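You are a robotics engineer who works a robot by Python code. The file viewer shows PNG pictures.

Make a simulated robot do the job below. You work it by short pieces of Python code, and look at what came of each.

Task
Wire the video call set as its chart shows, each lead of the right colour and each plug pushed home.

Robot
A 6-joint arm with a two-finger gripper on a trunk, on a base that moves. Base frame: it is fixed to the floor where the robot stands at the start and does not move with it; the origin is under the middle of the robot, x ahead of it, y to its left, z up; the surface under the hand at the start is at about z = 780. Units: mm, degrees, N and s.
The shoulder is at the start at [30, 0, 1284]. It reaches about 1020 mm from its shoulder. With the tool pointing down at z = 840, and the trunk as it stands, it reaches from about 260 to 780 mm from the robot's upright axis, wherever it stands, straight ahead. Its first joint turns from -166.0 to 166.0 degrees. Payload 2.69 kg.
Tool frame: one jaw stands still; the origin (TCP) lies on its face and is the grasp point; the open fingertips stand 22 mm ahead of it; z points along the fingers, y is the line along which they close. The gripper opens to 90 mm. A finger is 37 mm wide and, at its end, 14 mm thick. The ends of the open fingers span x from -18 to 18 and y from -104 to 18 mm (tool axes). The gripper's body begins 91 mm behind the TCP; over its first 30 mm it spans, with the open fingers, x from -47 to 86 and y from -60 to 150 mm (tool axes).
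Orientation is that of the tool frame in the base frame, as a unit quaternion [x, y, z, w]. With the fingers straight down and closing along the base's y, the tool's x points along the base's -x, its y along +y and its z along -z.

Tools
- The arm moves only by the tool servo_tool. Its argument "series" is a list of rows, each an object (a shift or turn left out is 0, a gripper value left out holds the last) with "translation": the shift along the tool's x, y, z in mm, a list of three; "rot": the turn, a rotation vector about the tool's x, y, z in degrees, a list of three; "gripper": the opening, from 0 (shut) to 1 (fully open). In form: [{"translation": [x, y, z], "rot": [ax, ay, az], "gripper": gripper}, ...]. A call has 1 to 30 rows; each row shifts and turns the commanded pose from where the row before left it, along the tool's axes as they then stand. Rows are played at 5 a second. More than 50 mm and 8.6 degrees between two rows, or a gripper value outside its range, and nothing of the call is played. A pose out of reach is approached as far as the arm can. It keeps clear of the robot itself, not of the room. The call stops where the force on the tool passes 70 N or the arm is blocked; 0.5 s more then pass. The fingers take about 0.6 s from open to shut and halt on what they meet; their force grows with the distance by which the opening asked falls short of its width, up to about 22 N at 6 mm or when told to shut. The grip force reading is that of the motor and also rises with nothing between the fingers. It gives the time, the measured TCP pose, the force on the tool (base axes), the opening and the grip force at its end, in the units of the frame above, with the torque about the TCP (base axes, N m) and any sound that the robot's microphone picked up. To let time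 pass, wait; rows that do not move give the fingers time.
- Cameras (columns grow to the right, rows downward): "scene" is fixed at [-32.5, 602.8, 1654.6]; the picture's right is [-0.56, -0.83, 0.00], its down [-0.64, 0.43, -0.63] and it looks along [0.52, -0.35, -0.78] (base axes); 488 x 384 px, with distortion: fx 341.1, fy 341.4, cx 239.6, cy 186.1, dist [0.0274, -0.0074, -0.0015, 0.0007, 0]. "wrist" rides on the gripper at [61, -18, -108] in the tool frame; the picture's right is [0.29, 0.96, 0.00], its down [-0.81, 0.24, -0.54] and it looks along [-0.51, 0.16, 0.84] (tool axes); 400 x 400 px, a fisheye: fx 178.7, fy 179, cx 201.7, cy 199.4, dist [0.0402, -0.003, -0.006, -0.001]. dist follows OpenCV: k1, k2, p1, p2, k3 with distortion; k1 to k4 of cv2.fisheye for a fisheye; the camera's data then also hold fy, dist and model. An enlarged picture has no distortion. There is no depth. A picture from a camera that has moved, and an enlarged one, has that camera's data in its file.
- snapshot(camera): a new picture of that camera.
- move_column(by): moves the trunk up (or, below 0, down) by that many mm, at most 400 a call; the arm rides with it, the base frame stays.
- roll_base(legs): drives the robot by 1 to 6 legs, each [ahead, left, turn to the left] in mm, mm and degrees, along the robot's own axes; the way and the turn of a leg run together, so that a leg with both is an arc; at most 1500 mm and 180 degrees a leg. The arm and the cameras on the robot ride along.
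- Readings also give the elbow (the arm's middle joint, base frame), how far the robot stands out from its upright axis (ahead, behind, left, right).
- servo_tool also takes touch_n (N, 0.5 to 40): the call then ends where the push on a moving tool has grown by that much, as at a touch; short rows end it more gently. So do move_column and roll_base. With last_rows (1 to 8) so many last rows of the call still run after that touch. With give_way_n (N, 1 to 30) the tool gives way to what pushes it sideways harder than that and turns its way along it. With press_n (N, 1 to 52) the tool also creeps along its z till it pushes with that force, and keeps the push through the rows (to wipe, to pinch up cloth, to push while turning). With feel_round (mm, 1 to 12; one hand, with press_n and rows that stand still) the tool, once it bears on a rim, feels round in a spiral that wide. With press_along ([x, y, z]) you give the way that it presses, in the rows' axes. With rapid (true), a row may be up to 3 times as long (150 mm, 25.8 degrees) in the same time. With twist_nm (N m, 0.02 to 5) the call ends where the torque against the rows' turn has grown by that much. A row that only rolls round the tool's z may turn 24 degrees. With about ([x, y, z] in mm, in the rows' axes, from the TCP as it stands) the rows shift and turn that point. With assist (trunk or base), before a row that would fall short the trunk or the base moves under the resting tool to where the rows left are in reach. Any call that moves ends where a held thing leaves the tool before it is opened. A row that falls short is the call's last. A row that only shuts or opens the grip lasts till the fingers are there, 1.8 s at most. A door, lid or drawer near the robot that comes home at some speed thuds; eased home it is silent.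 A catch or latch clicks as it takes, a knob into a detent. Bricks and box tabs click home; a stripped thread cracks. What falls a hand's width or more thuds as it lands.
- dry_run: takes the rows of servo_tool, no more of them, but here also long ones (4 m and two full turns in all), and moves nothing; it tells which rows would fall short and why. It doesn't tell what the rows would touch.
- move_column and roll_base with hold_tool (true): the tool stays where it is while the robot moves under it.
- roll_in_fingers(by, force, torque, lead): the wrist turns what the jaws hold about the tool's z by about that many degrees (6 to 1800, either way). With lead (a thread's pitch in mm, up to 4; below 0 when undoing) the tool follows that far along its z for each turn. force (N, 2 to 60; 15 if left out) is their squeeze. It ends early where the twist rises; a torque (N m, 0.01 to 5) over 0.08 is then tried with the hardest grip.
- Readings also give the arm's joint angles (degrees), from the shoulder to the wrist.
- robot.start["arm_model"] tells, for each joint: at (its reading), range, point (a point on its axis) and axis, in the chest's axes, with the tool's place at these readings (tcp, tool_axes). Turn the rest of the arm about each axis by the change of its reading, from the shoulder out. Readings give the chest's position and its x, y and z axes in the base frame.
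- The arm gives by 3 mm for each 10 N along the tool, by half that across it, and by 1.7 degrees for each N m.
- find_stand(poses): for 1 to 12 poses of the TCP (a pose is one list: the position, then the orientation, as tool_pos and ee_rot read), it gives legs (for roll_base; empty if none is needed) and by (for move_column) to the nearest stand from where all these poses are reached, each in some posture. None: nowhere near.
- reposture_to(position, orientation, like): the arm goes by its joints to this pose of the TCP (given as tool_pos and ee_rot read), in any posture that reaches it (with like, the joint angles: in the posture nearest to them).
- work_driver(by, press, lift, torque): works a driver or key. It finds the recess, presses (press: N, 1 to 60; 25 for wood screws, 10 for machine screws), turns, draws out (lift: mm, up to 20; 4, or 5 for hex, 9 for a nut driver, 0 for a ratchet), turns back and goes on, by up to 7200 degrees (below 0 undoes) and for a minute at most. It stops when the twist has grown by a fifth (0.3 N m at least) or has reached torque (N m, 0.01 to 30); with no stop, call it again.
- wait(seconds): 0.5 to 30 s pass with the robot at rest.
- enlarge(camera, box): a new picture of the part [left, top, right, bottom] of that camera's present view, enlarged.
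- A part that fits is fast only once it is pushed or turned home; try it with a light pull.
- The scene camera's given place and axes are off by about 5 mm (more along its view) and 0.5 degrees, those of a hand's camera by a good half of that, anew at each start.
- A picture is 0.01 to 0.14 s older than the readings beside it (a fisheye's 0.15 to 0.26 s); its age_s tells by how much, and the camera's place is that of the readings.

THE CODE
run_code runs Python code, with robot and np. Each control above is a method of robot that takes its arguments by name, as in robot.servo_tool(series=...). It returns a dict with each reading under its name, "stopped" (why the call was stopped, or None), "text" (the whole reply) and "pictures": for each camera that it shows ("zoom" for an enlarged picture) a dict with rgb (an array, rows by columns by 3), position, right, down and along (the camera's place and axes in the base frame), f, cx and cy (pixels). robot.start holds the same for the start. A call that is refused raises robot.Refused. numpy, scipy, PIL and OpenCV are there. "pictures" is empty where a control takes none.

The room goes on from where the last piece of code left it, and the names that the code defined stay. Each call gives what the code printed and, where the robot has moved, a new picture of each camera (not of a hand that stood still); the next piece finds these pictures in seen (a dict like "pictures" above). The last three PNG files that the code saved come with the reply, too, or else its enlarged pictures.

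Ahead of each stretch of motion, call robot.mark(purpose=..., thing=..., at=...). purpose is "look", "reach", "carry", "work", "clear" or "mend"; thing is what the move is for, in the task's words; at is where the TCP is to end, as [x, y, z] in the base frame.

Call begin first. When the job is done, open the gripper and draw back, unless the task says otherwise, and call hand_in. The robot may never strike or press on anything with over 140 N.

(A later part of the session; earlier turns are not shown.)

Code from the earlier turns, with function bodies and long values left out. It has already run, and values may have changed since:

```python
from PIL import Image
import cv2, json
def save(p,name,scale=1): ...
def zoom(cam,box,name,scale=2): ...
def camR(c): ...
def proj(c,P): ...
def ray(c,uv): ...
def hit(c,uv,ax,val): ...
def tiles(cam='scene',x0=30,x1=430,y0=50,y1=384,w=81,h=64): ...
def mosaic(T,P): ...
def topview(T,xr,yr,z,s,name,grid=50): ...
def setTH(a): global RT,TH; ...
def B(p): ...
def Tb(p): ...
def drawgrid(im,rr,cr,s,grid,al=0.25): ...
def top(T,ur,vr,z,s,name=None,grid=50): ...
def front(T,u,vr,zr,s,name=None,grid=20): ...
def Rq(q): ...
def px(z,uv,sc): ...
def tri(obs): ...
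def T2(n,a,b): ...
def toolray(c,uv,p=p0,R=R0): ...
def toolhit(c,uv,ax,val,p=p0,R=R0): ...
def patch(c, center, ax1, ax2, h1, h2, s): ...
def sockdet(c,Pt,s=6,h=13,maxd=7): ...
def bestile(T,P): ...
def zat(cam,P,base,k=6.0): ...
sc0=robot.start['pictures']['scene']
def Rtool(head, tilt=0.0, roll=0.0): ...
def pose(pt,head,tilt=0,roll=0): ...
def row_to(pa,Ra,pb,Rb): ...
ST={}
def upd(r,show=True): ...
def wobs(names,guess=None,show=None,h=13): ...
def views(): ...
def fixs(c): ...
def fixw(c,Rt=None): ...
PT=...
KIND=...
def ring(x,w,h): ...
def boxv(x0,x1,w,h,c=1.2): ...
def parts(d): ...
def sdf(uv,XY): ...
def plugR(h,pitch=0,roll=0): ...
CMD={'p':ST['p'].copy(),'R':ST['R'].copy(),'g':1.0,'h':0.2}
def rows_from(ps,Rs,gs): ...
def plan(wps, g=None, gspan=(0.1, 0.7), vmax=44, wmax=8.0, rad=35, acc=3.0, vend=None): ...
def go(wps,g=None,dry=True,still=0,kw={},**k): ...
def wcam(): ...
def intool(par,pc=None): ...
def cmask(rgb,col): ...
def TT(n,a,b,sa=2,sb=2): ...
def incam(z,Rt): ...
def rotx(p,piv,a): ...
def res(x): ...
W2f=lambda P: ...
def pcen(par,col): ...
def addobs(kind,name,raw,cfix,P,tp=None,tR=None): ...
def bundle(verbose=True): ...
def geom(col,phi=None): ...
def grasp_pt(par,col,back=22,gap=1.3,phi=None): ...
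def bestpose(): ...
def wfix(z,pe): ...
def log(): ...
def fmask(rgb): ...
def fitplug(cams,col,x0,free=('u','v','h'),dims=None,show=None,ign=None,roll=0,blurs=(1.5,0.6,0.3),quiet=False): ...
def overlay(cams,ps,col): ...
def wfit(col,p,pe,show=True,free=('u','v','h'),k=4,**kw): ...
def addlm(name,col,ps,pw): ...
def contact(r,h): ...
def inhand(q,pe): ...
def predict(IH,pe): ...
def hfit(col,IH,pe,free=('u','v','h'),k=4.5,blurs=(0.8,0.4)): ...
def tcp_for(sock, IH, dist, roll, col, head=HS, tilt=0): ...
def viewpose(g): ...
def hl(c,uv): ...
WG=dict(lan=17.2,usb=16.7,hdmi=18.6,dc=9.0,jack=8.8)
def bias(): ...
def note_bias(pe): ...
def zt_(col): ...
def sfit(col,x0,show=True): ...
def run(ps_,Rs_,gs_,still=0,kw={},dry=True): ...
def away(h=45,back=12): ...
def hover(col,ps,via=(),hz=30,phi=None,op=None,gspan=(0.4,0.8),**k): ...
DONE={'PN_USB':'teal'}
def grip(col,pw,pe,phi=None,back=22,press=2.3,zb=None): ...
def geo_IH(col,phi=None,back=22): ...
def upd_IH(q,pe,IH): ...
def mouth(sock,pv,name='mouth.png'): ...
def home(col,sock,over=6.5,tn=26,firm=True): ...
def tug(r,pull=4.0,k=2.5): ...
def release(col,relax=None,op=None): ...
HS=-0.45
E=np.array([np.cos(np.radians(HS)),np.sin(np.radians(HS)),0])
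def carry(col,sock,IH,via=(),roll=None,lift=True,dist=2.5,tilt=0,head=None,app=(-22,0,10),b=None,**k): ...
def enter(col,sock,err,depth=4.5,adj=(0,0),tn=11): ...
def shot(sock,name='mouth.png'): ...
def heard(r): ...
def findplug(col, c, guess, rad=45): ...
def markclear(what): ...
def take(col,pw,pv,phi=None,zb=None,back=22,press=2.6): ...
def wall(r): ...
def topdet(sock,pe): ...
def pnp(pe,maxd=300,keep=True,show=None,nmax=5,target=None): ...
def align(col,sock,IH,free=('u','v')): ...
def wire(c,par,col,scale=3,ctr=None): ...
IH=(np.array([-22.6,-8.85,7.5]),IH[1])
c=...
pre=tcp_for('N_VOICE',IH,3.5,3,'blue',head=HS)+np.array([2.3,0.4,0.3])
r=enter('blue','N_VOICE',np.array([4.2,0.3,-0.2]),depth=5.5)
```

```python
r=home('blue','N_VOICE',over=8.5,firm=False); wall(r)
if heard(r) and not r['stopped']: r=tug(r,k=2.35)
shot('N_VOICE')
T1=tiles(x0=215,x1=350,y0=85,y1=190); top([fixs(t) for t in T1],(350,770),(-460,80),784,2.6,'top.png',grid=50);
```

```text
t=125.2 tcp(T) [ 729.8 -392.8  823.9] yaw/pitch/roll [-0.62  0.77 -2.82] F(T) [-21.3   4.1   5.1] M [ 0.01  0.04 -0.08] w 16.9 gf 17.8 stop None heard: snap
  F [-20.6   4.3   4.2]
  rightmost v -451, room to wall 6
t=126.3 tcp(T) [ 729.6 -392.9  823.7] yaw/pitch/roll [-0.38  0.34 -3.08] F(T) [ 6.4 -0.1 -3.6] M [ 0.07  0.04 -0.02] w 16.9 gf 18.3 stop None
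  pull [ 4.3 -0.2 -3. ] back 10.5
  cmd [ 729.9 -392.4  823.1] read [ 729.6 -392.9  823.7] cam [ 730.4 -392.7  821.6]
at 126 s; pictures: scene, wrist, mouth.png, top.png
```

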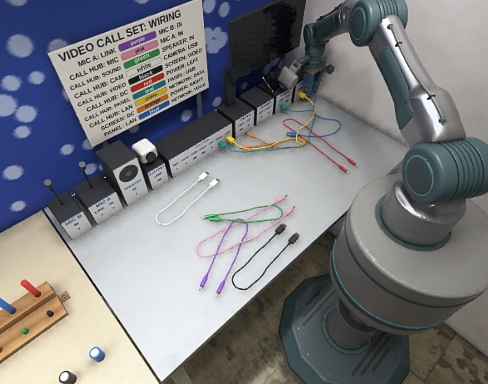

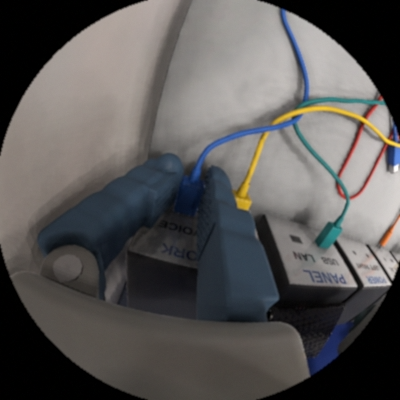

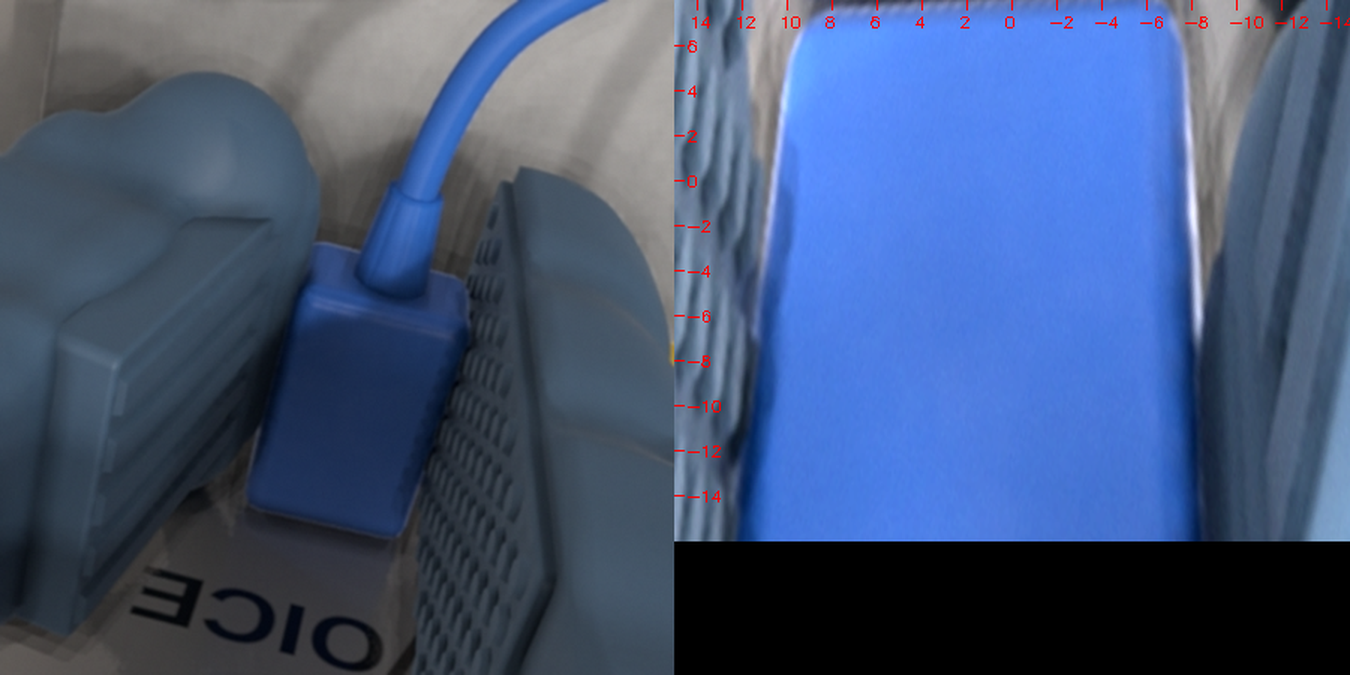

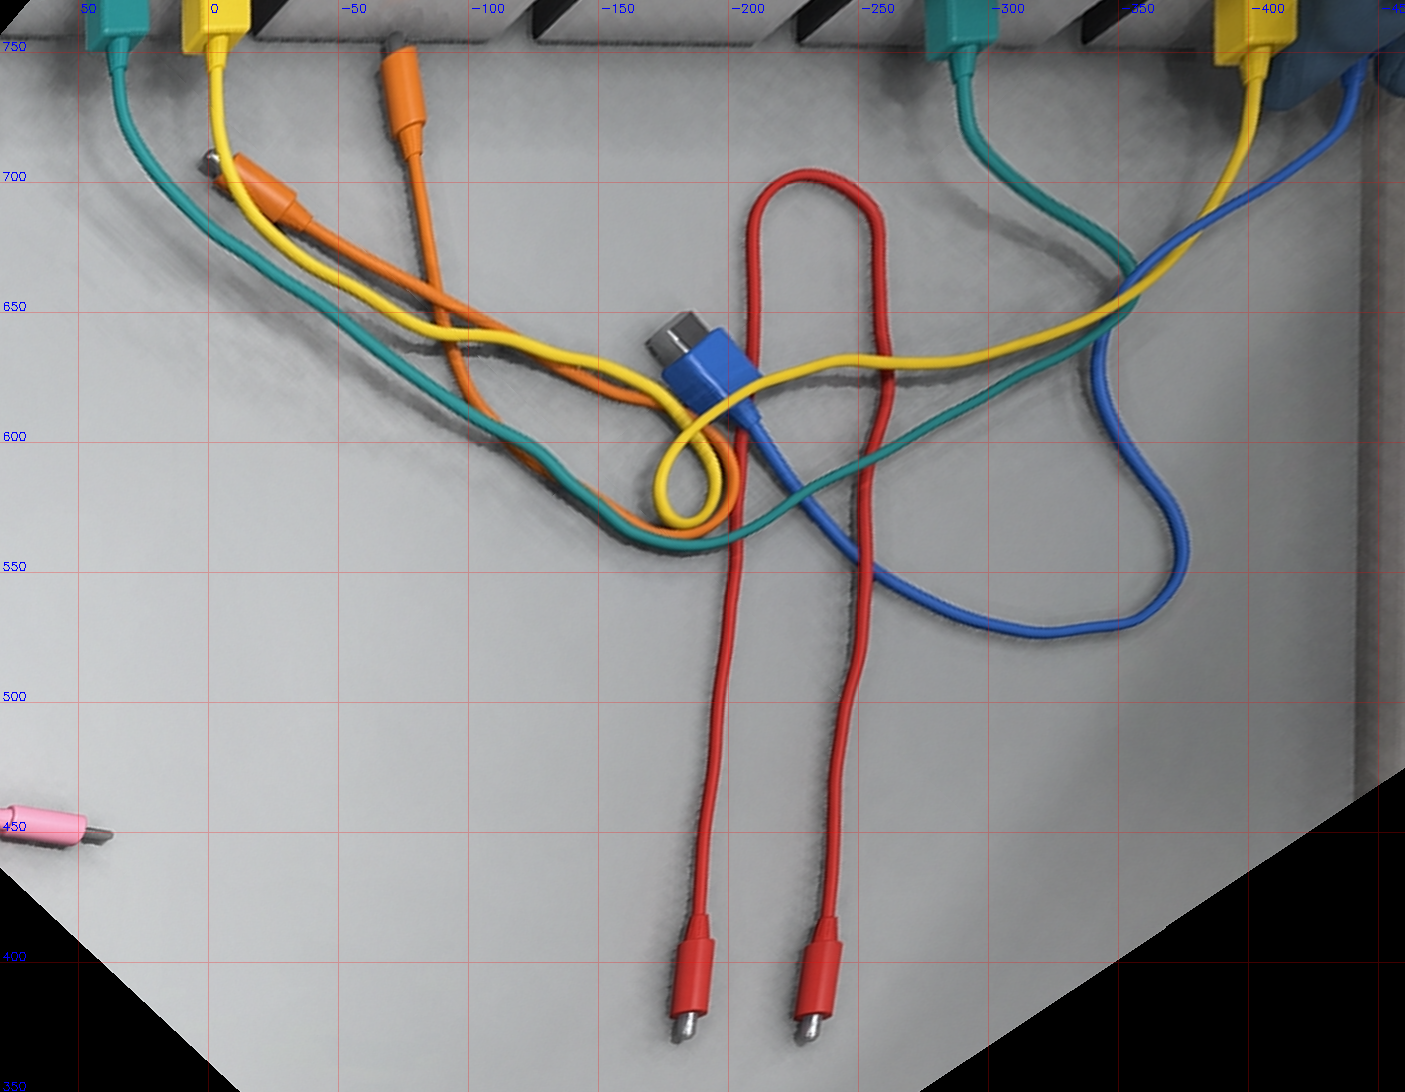

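```python
DONE['N_VOICE']='blue'
zs=zat('scene',B([612,-195,788]),sc0,k=9); save(zs,'s.png',2.5)
zs2=zat('scene',B([700,-40,788]),sc0,k=8); save(zs2,'s2.png',2.5)
zw=zat('wrist',B([612,-195,788]),ST['w'],k=6); save(zw,'za.png',2.5)
```

```text
at 126 s; pictures: s.png, s2.png, za.png
```

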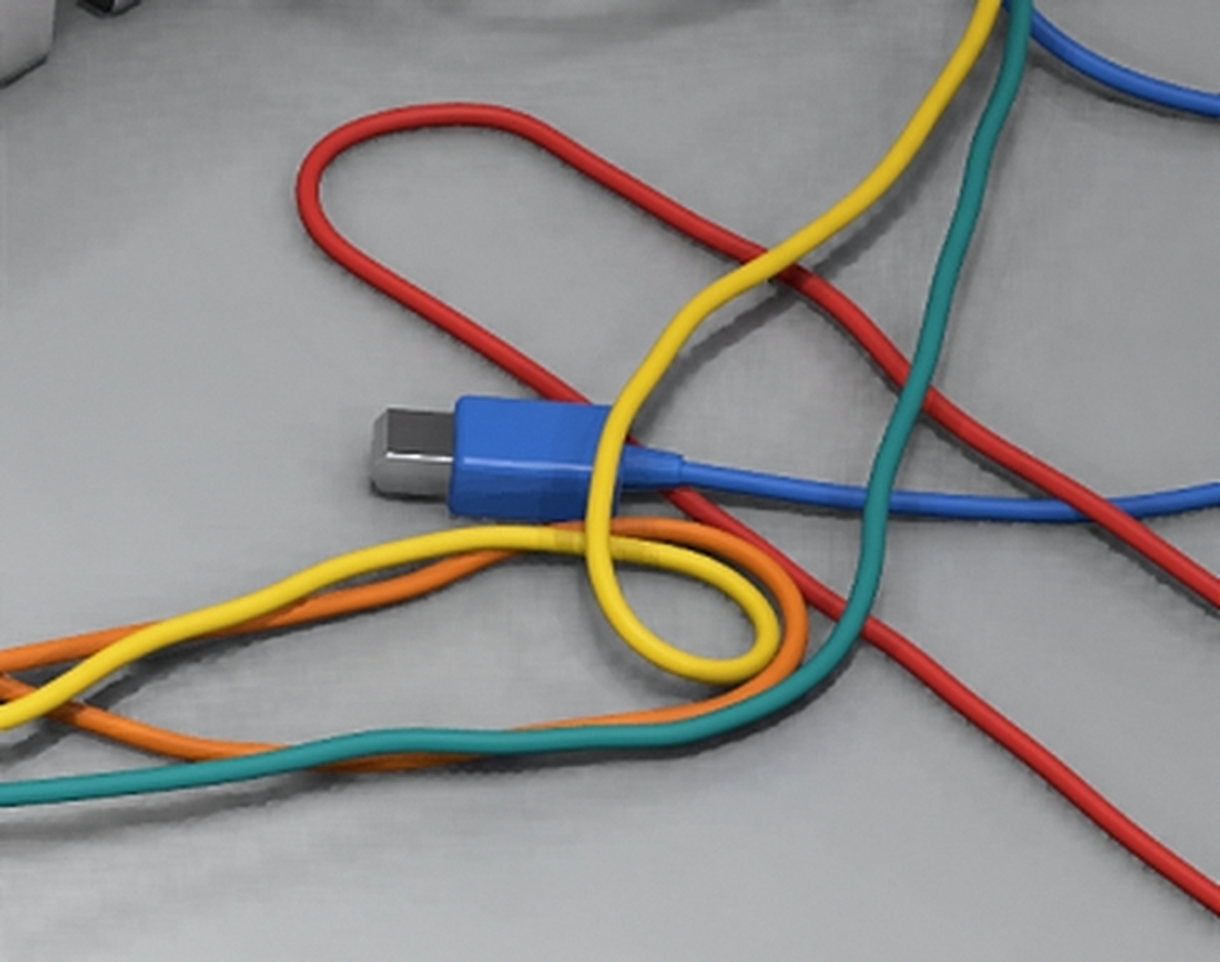

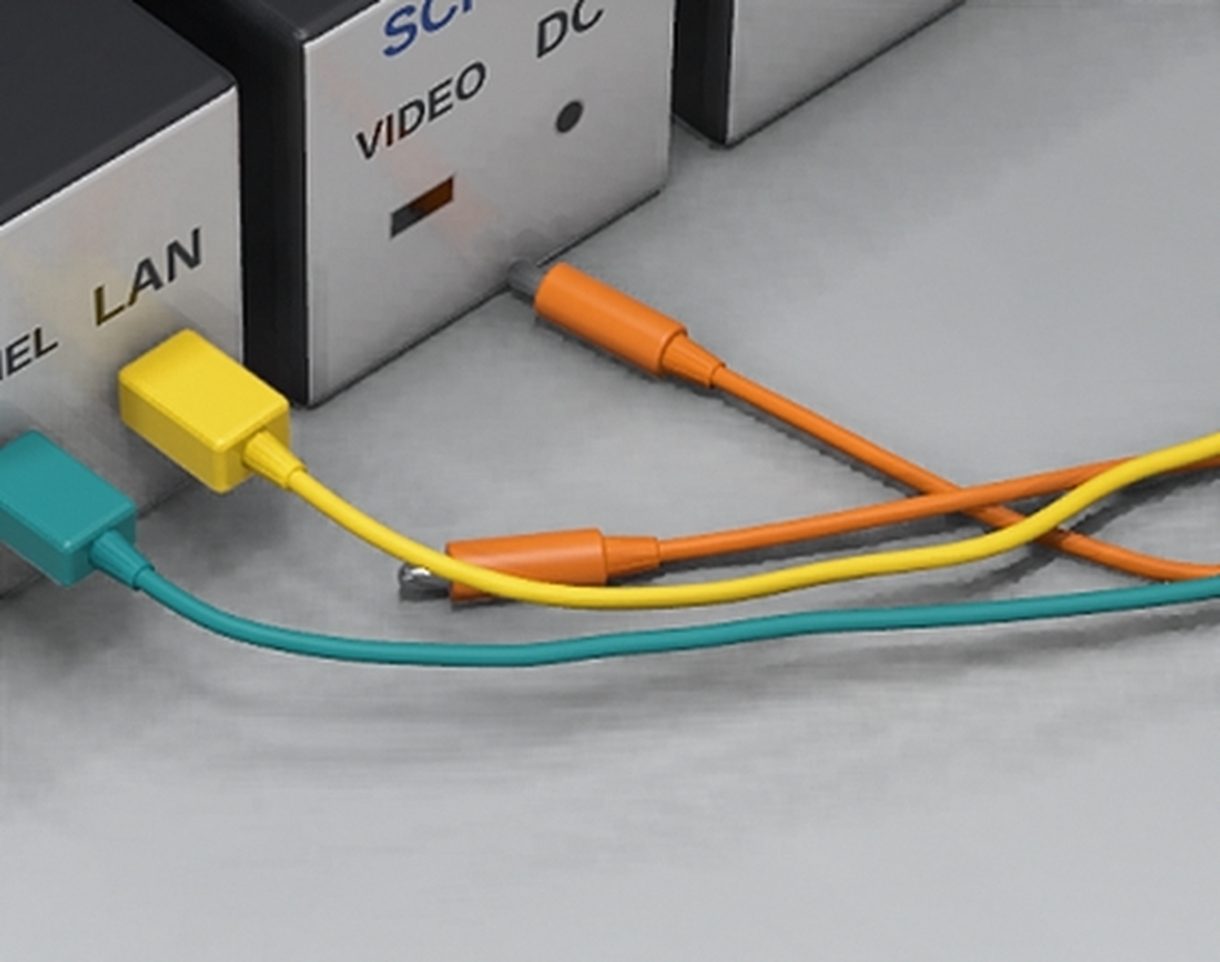

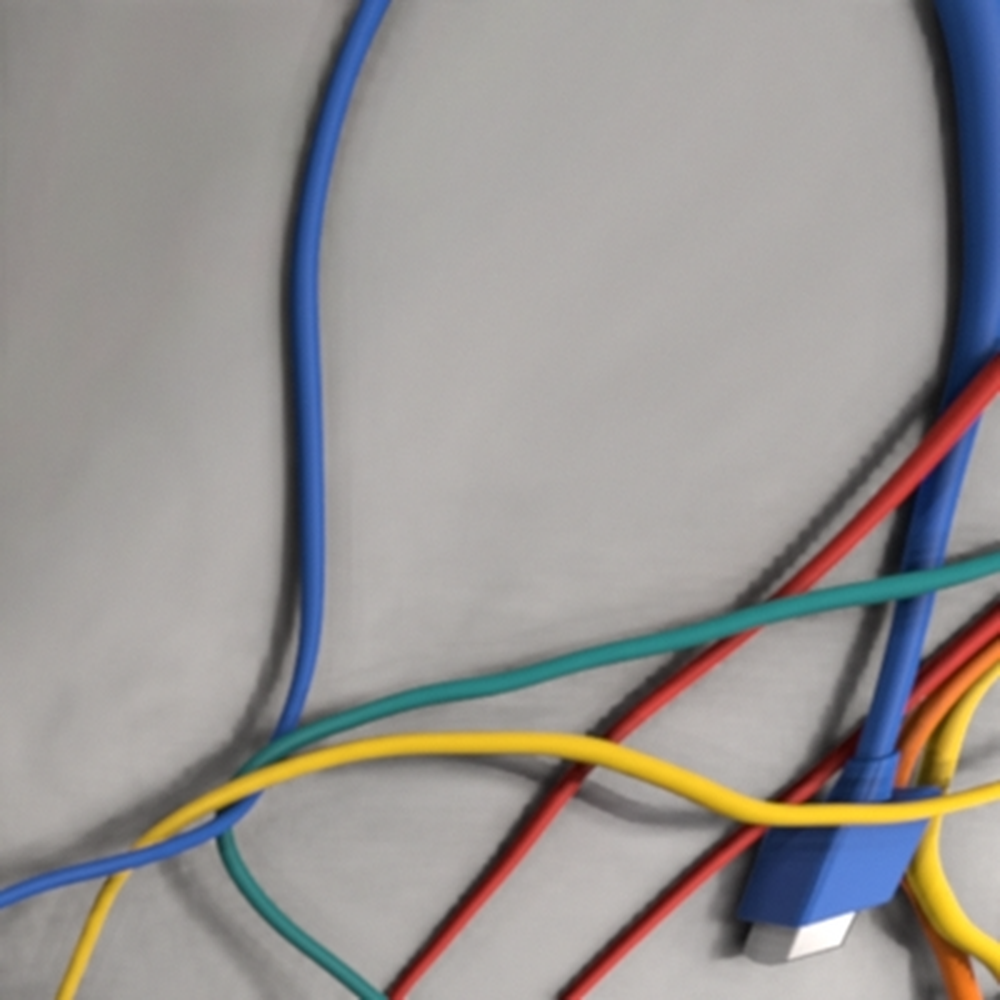

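```python
cs=fixs(zs); ps=fitplug([cs],'blue',[637,-186,zt_('blue'),38],show=True,ign=[cv2.dilate((cmask(cs['rgb'],'yellow')>0.3).astype(np.uint8),np.ones((7,7),np.uint8))>0]); Image.fromarray(ps['im']).save('fit.png')
c=Tb(CMD['p'])
robot.mark(purpose='clear',thing='blue plug in NETWORK: VOICE',at=[float(x) for x in B(c+[-15,8,55])])
r=run([B(c+E*1.8+[0,0.2,0])],[CMD['R']],[22/90],still=1,dry=False); wall(r)
h=ps['h']; e=np.array([np.cos(np.radians(h)),np.sin(np.radians(h)),0]); n=np.array([-e[1],e[0],0]); S=np.array([ps['u'],ps['v'],805.2])
A=S+27*e+15*n; Bp=S-22*e+17*n; C=np.array([545,-168,805.2]); print(A,Bp,C)
robot.mark(purpose='mend',thing='rake the yellow and teal cables off the second blue plug',at=[float(x) for x in B(C)])
c=Tb(CMD['p'])
r=go([(c+[-1,1.0,20],HS,0,3),(c+[-14,8,58],HS,0,4),([680,-270,895],15,0,10),(A+[0,0,45],h,0,15),(A+[0,0,12],h,0,15)],g=3/90,gspan=(0.45,0.8),still=1)
pe=bestpose(); note_bias(pe)
```

```text
blue {'u': 631.25, 'v': -179.36, 'h': 42.68, 'rms': 0.06}
t=127.2 tcp(T) [ 727.6 -391.3  825.1] yaw/pitch/roll [-0.26  0.12 -3.21] F(T) [-0.9  1.8  0. ] M [ 0.05 -0.01 -0.03] w 22.2 gf 0.1 stop None
  rightmost v -450, room to wall 7
[ 640.93465804 -150.03142184  805.2       ] [ 603.55684277 -181.77884575  805.2       ] [ 545.  -168.   805.2]
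t=131.2 tcp(T) [ 637.7 -151.8  818.6] yaw/pitch/roll [ 42.63   0.34 -14.76] F(T) [-1.1 -0.2  0.7] M [-0.   -0.01  0.  ] w 2.6 gf 0.1 stop None
  bias [ 2.7  1.8 -0.4] mean [ 2.3  0.7 -0.2]
at 131 s; pictures: scene, wrist, fit.png
```

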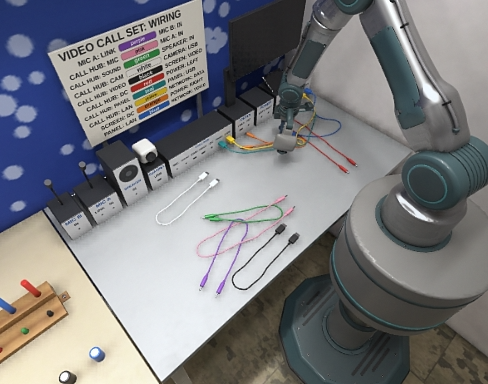

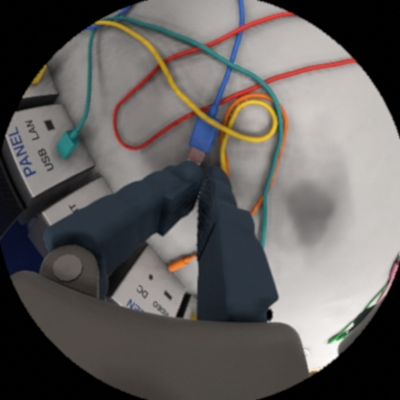

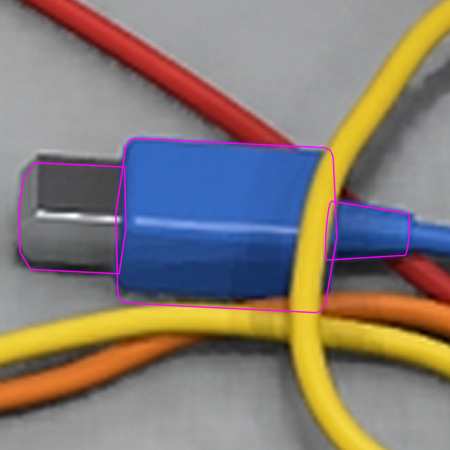

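```python
zw=zat('wrist',B([622,-165,788]),ST['w'],k=3.2); c_=wfix(zw,pe)
im=np.array(Image.fromarray(zw['rgb']).resize((1000,1000),Image.LANCZOS))
def foot(T_,col):
    P=[B(T_*[1,1,0]+[0,0,783]+e*a+n*b) for a,b in((18,-4.7),(18,7),(-18,7),(-18,-4.7))]
    uv=(proj(c_,np.array(P))+0.5)*2.5; cv2.polylines(im,[uv.astype(np.int32)],True,col,2)
b_=bias()*[1,1,0]
foot(A-b_,(255,0,0)); foot(Bp-b_,(0,255,0)); foot(C-b_,(0,255,255))
Image.fromarray(im).save('za.png')
```

```text
at 131 s; pictures: za.png
```

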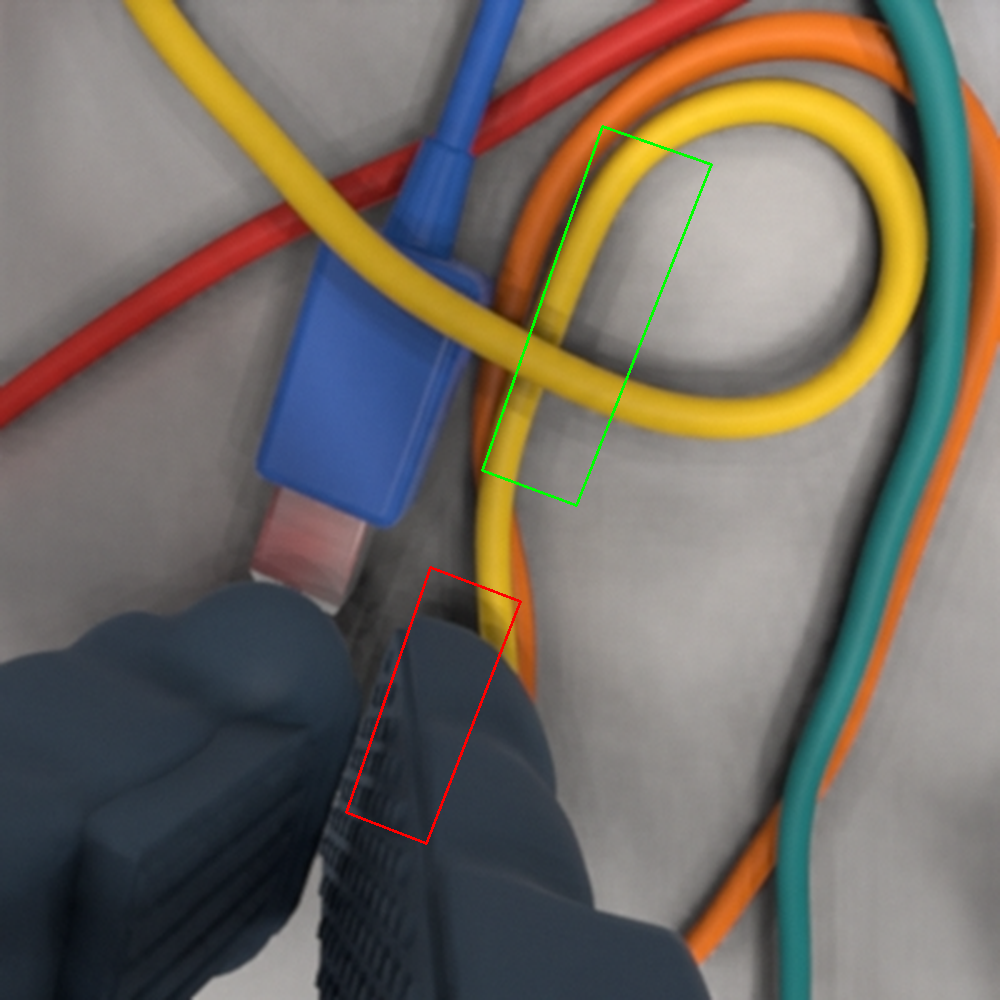

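```python
A2=A+10*e-2*n; z0=804.6
for P in (A2,Bp,C): P[2]=z0
r=go([(A2+[0,0,4],h,0,15),(A2-3*e,h,0,15),(Bp-1.5*n,h,0,15),(C,h,0,15)],vmax=14,acc=2,rad=7,still=1,kw=dict()); print(Tb(r['wrist_force']))
```

```text
t=134.0 tcp(T) [ 544.3 -169.4  806.6] yaw/pitch/roll [ 42.64   0.29 -14.92] F(T) [4.4 1.6 0.6] M [ 0.03 -0.07 -0.05] w 2.6 gf 0.1 stop None
[4.40216598 1.64952559 0.6       ]
at 134 s; pictures: scene, wrist
```

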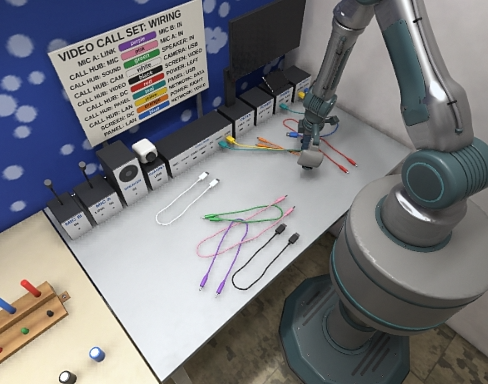

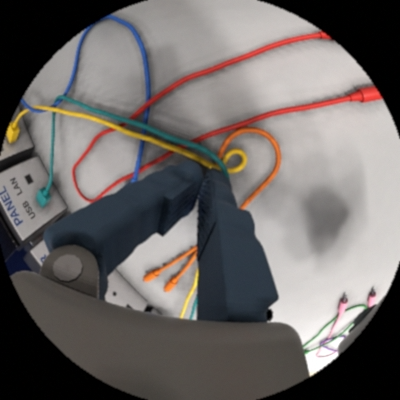

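```python
c=Tb(CMD['p'])
r=go([(c+[14,2,4],h,0,15),(c+[28,0,40],h,0,10),([600,-185,865],h,0,0)],vmax=25,acc=2,rad=12,still=2,g=23.6/90,gspan=(0.5,0.9)); print(Tb(r['mean force']))
pe=bestpose(); note_bias(pe)
zs=zat('scene',B([640,-120,788]),sc0,k=4.5); save(zs,'s.png',2.5)
zw=zat('wrist',B([605,-190,788]),ST['w'],k=3); save(zw,'za.png',2.5)
```

```text
t=136.3 tcp(T) [ 597.2 -186.2  866.3] yaw/pitch/roll [42.84  0.2  -0.16] F(T) [ 0.4  0.5 -1.5] M [ 0.01 -0.    0.03] w 24.1 gf 0.1 stop None
[0.04791446 0.24556914 0.27      ]
  bias [ 2.7  1.1 -0.2] mean [ 2.2  0.8 -0.4]
at 136 s; pictures: scene, wrist, s.png, za.png
```

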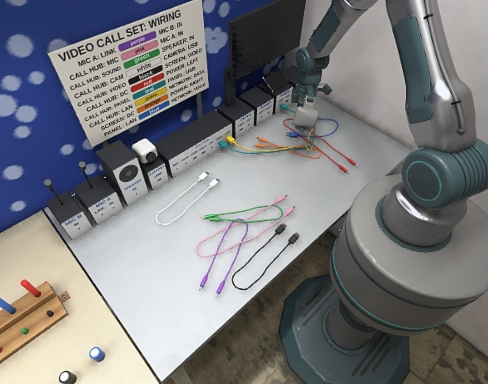

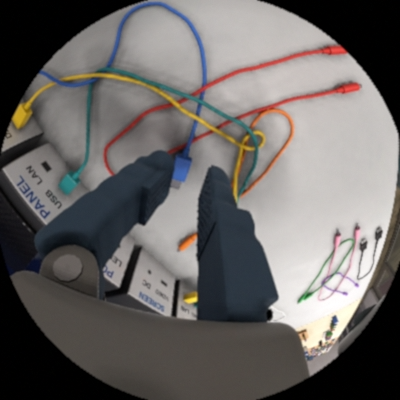

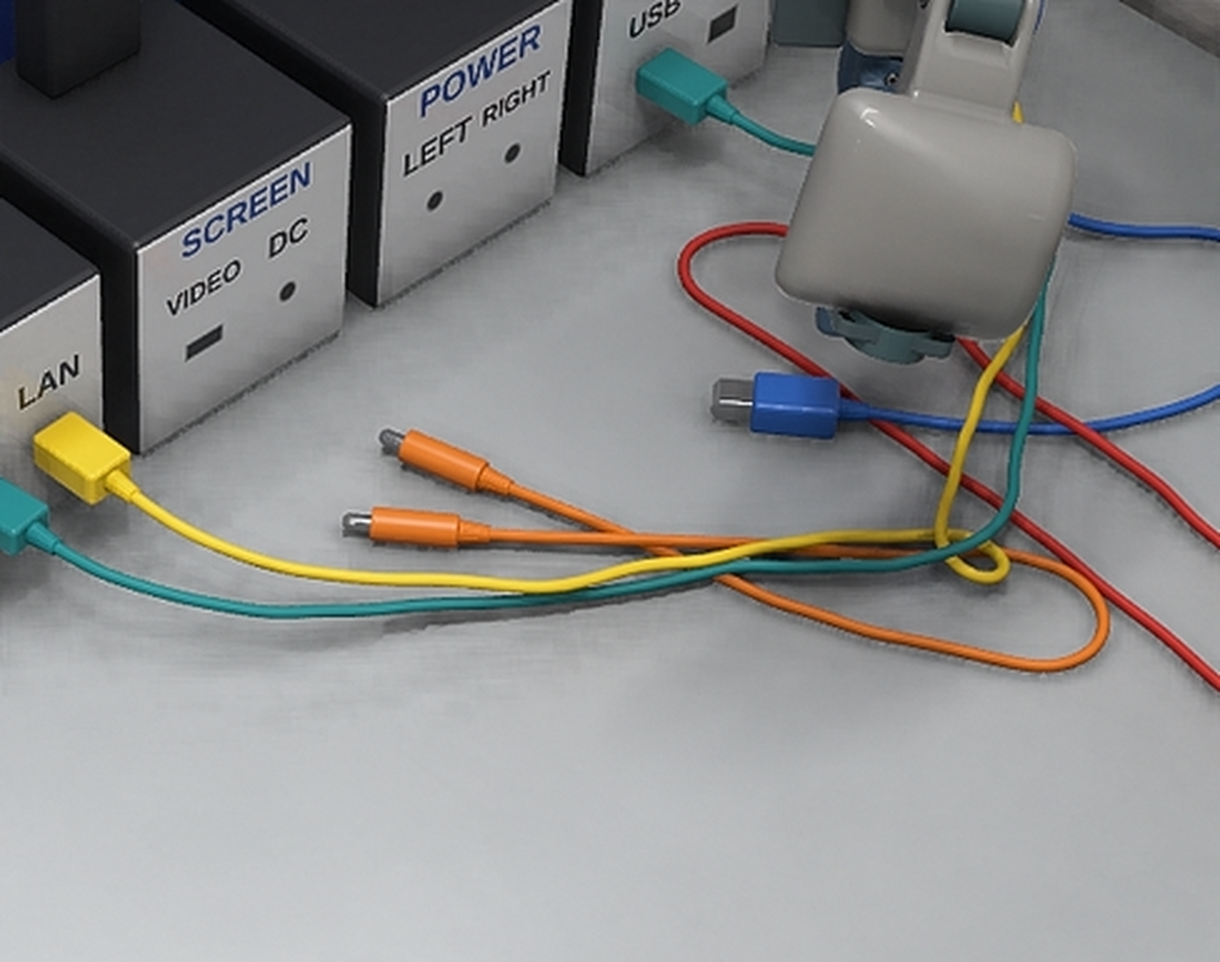

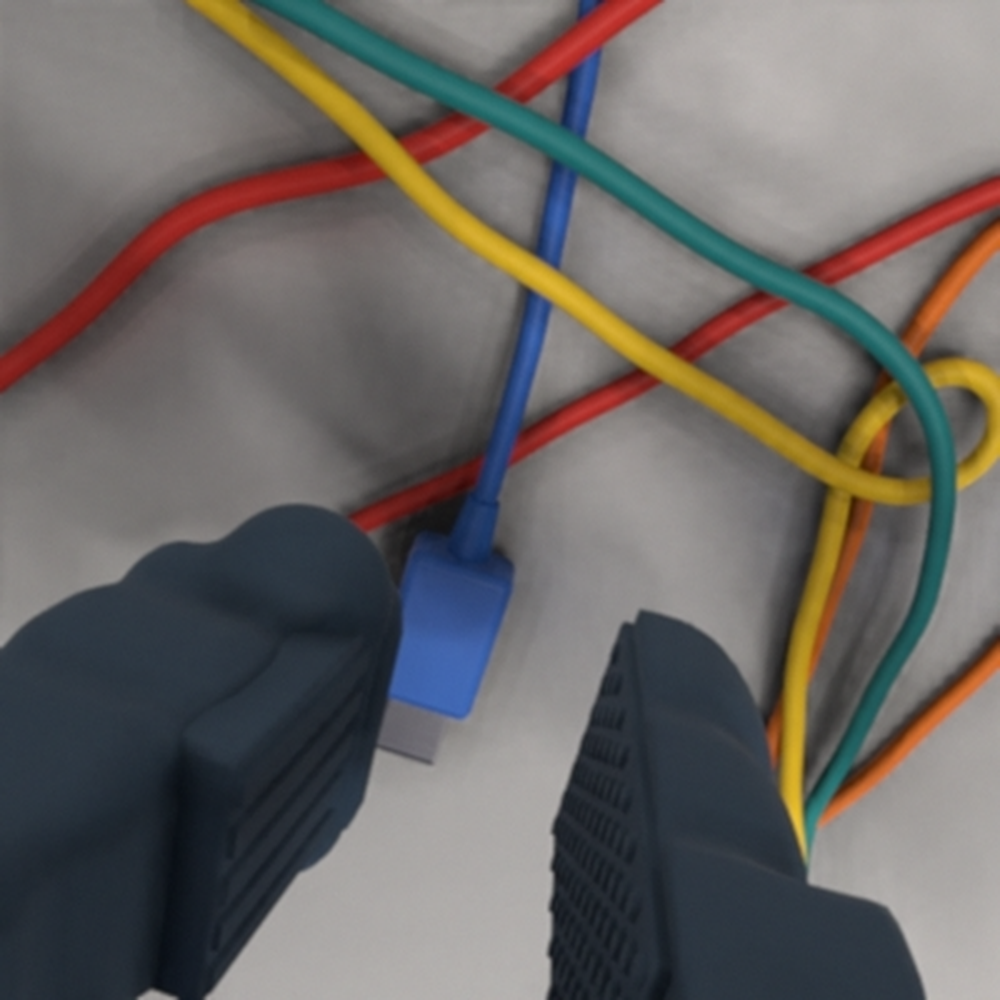

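```python
cs=fixs(zat('scene',B([620,-188,788]),sc0)); ps=fitplug([cs],'blue',[631,-179,zt_('blue'),42],show=True)
pv=pnp(0.5*(pe+CMD['p']-B(bias())),nmax=3,keep=False)
pw=wfit('blue',ps,pv)
gp=grasp_pt(pw,'blue'); robot.mark(purpose='reach',thing='blue lead, second plug',at=[float(x) for x in B(gp)])
T_=Tb(CMD['p'])+gp-Tb(pv); T_[2]=gp[2]+bias()[2]
r=go([(T_+[0,0,27],pw['h'],0,-12.5)],still=1,acc=2)
pe=bestpose(); note_bias(pe); pv=0.5*(pe+CMD['p']-B(bias())); pw=wfit('blue',pw,pv)
Image.fromarray(np.hstack([ps['im'],pw['im']])).save('fit0.png')
IH=take('blue',pw,pv,zb=-0.8,back=21.3)
```

```text
blue {'u': 632.2, 'v': -178.88, 'h': 40.86, 'rms': 0.15}
  pnp ['PN_LAN', 'S_DC'] shift [-0.13 -0.69 -0.21] rot [-0.05  0.02 -0.02] cost 0.9
blue {'u': 633.62, 'v': -180.7, 'h': 39.2, 'rms': 0.05}
t=137.7 tcp(T) [ 610.9 -188.3  828.7] yaw/pitch/roll [39.24  0.2  12.54] F(T) [0.5 0.7 0.9] M [-0.01  0.01 -0.01] w 24.1 gf 0.0 stop None
  bias [2.9 2.8 0.4] mean [ 2.5  1.7 -0.2]
blue {'u': 635.13, 'v': -180.61, 'h': 39.11, 'rms': 0.05}
t=139.4 tcp(T) [ 615.9 -189.8  802.7] yaw/pitch/roll [39.08  0.13 11.61] F(T) [ 2.6 -3.8 12.5] M [-0.31 -0.19 -0.03] w 19.1 gf 0.0 stop None
  F fwd/left/up [-1.3 -3.5 11.9] contact fwd -1.6 left -24.5
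  contact at cmd z 802.5
t=140.2 tcp(T) [ 615.9 -189.4  802.3] yaw/pitch/roll [39.04  0.19 11.75] F(T) [ 1.5 -3.4  9.9] M [-0.19 -0.16 -0.05] w 16.9 gf 10.3 stop None
blue {'u': 636.04, 'v': -180.93, 'rms': 0.09}
  predicted {'u': 635.83, 'v': -180.92, 'z': 788.14, 'h': 39.04, 'pitch': 0.19, 'roll': -0.45}
  in hand [-21.46  -9.47  12.23]
at 140 s; pictures: scene, wrist, fit0.png, fit.png
```

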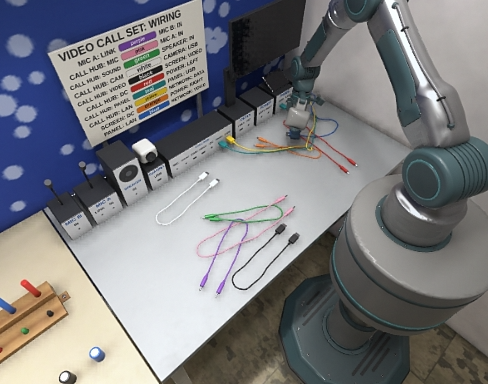

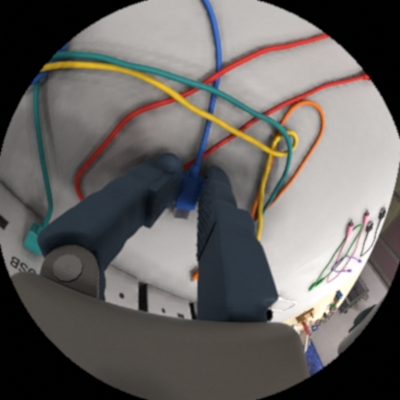

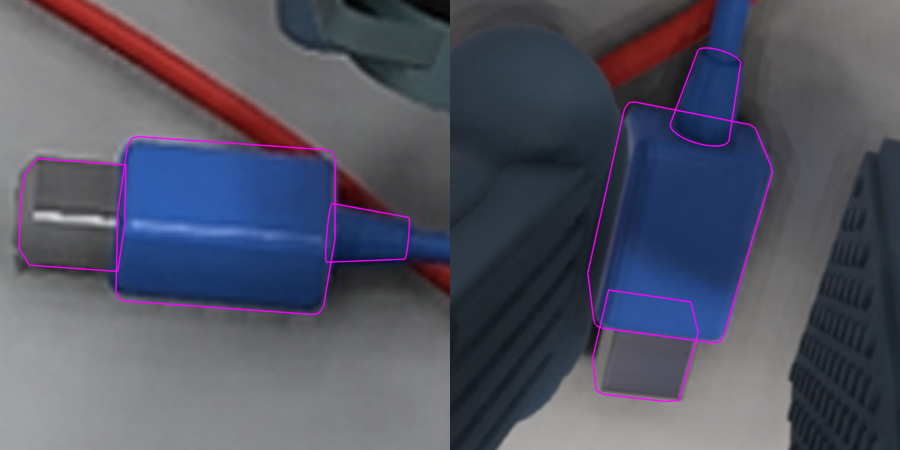

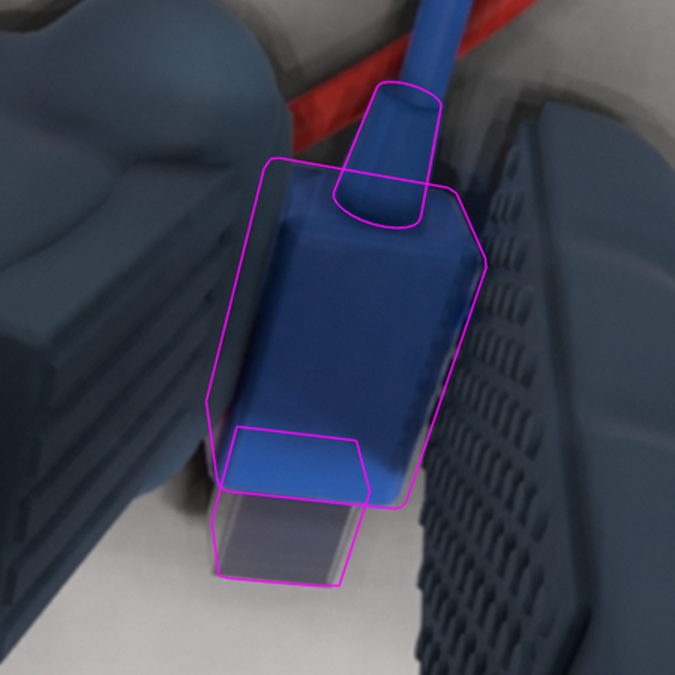

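```python
pe=bestpose()
IH=(IH[0]+np.array([-1.05,0.1,1.6]),Rtool(0,0,-11.8).T@plugR(0))
robot.mark(purpose='carry',thing='blue lead, second plug to PANEL: LAN',at=[float(x) for x in B(tcp_for('PN_LAN',IH,-12,-12,'blue'))])
r=carry('blue','PN_LAN',IH,via=[([635,-220,860],25,0,-12),([675,-282,862],5,0,-12)],roll=-12,b=(2.4,0.8,-0.3),dist=3,app=(-18,0,14),vmax=36)
err,q=align('blue','PN_LAN',IH)
Image.fromarray(wire(q['c'],q,'blue')).save('fit.png')
```

```text
t=142.5 tcp(T) [ 713.1 -286.6  830. ] yaw/pitch/roll [-0.43  0.17 11.87] F(T) [0.4 0.5 0.5] M [0.02 0.01 0.02] w 16.9 gf 10.0 stop None
  bias [3.4 1.8 0.9] mean [2.9 1.9 0.2]
  pnp ['P_RIGHT', 'P_LEFT', 'S_DC', 'PN_LAN'] shift [-0.23  0.25  0.13] rot [ 0.05  0.   -0.03] cost 0.5
blue {'u': 735.22, 'v': -293.96, 'rms': 0.05}
  predicted {'u': 735.27, 'v': -293.27, 'z': 814.94, 'h': -0.43, 'pitch': 0.17, 'roll': 0.07}
  socket - nose [4.27 1.41 1.1 ]
at 143 s; pictures: scene, wrist, align.png, fit.png
```

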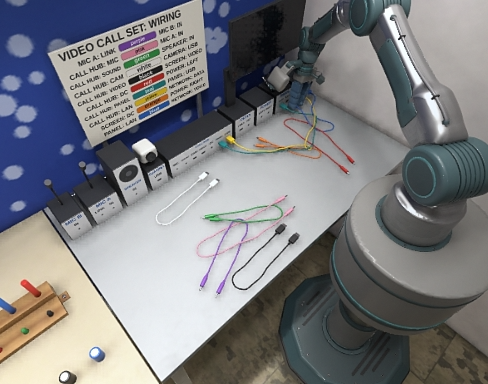

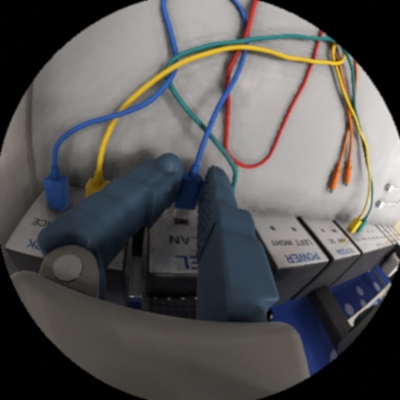

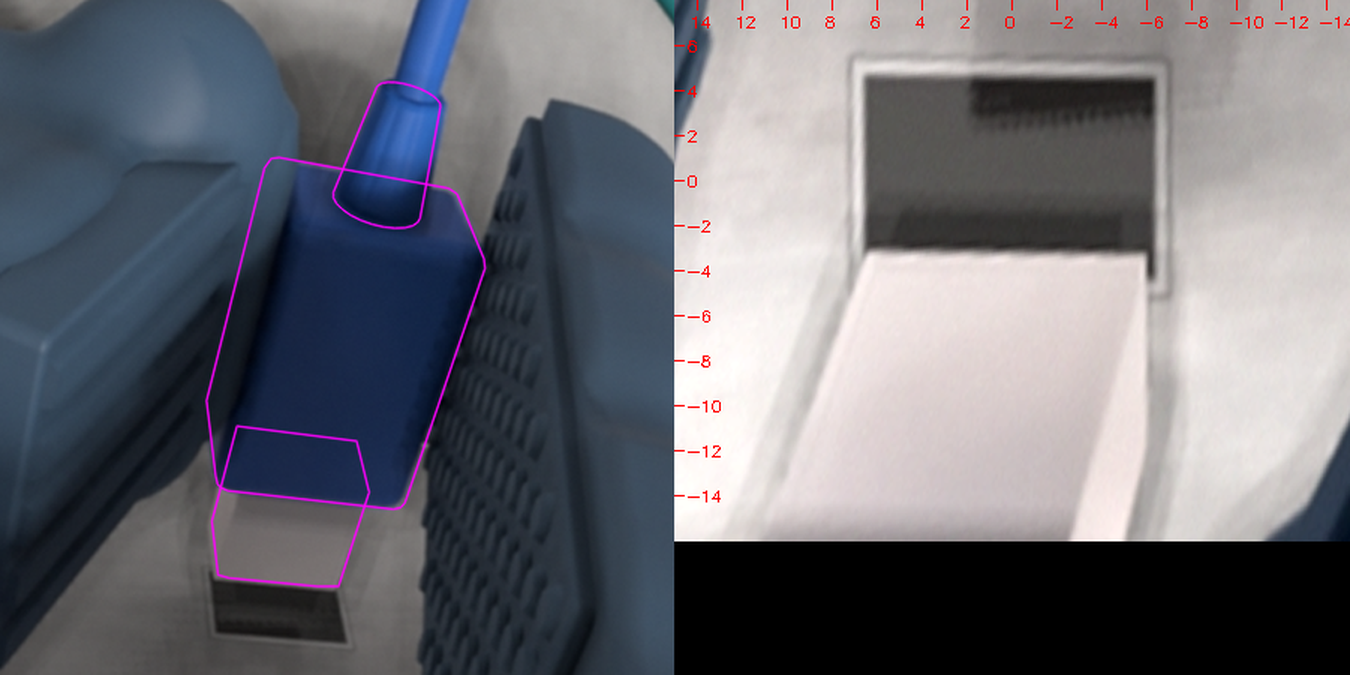

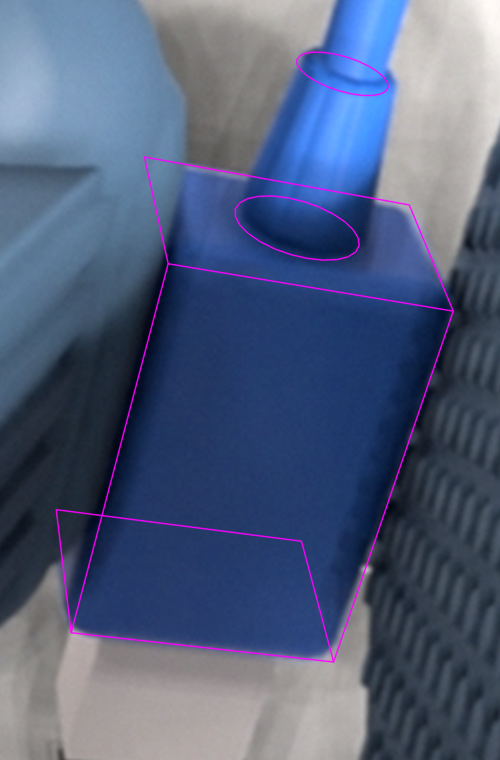

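```python
robot.mark(purpose='work',thing='push the blue plug home in PANEL: LAN',at=[float(x) for x in B(tcp_for('PN_LAN',IH,-12,-12,'blue'))])
r=enter('blue','PN_LAN',err,adj=(0.1,-0.3),depth=7.5)
shot('PN_LAN')
```

```text
t=144.3 tcp(T) [ 722.7 -286.   832.1] yaw/pitch/roll [-0.42  0.29 11.88] F(T) [-3.  -0.4  0.3] M [-0.01  0.03 -0.03] w 16.9 gf 10.0 stop None
  F [-2.7  0.  -0.1]
  cmd [ 728.2 -283.9  832. ] read [ 722.7 -286.   832.1] cam [ 724.8 -284.8  830.4]
at 144 s; pictures: scene, wrist, mouth.png
```

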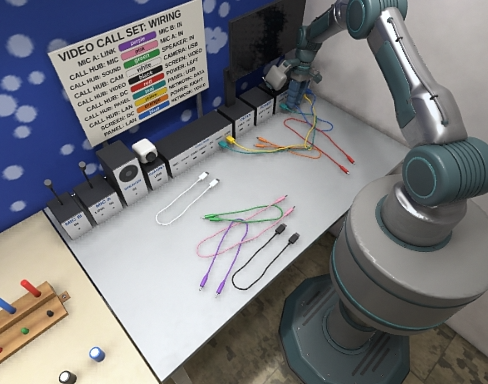

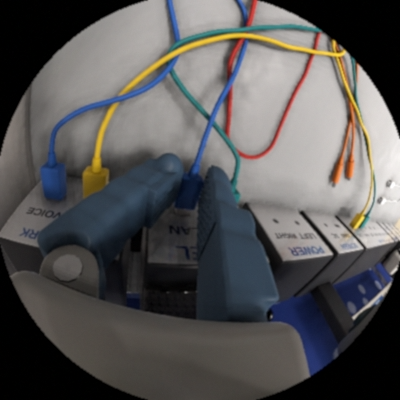

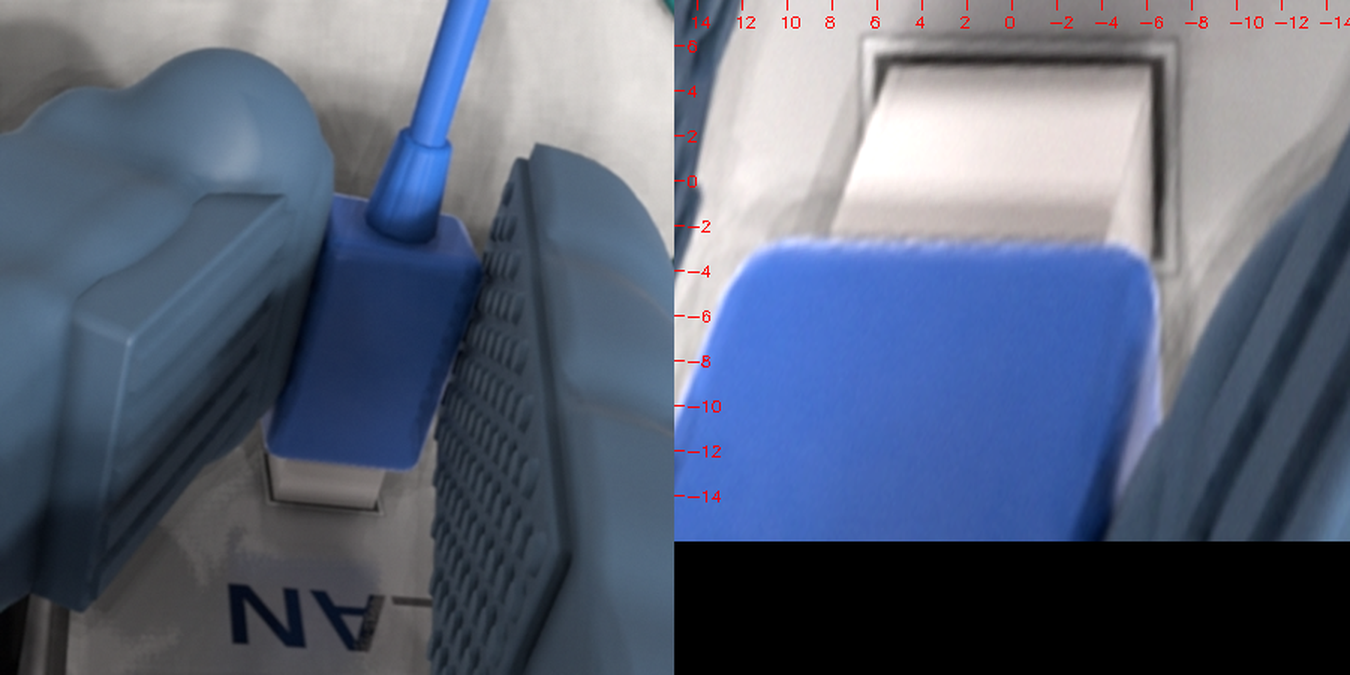

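```python
def home(col,sock,over=6.5,tn=27,firm=True,gw=None):
    L,d=ST['line']; tl=PT[KIND[col]]['tl']; s0=np.dot(Tb(CMD['p'])-L,E); s1=d+tl+over
    n=int(np.ceil((s1-s0)/2.0)); ss=np.linspace(s0,s1,n+1)[1:]
    gs=[max(0,(gw or WG[KIND[col]]-6.5)/90) if firm else None]+[None]*(n-1)
    r=run([B(L+E*s) for s in ss],[CMD['R']]*n,gs,still=2,kw=dict(touch_n=tn),dry=False)
    if r.get('mean force'): print('  F',Tb(r['mean force']).round(1))
    return r
r=home('blue','PN_LAN',over=7.5,gw=11.7)
if heard(r) and not r['stopped']: r=tug(r,k=2.35)
shot('PN_LAN')
T1=tiles(x0=150,x1=350,y0=85,y1=260); top([fixs(t) for t in T1],(300,770),(-460,440),784,1.75,'top.png',grid=50);
```

```text
t=146.3 tcp(T) [ 731.1 -285.   830.9] yaw/pitch/roll [-0.68  1.11 12.05] F(T) [-17.   -0.8   2.7] M [-0.01  0.14 -0.02] w 17.0 gf 22.0 stop None heard: snap
  F [-16.    0.1   2.8]
t=147.4 tcp(T) [ 731.  -285.   830.5] yaw/pitch/roll [-0.42  0.29 11.88] F(T) [ 5.  -2.1 -1.8] M [-0.02 -0.01 -0.02] w 17.0 gf 22.4 stop None
  pull [ 4.  -1.7 -1.7] back 8.5
  cmd [ 732.7 -283.9  832. ] read [ 731.  -285.   830.5] cam [ 730.7 -286.   830.4]
at 147 s; pictures: scene, wrist, mouth.png, top.png
```

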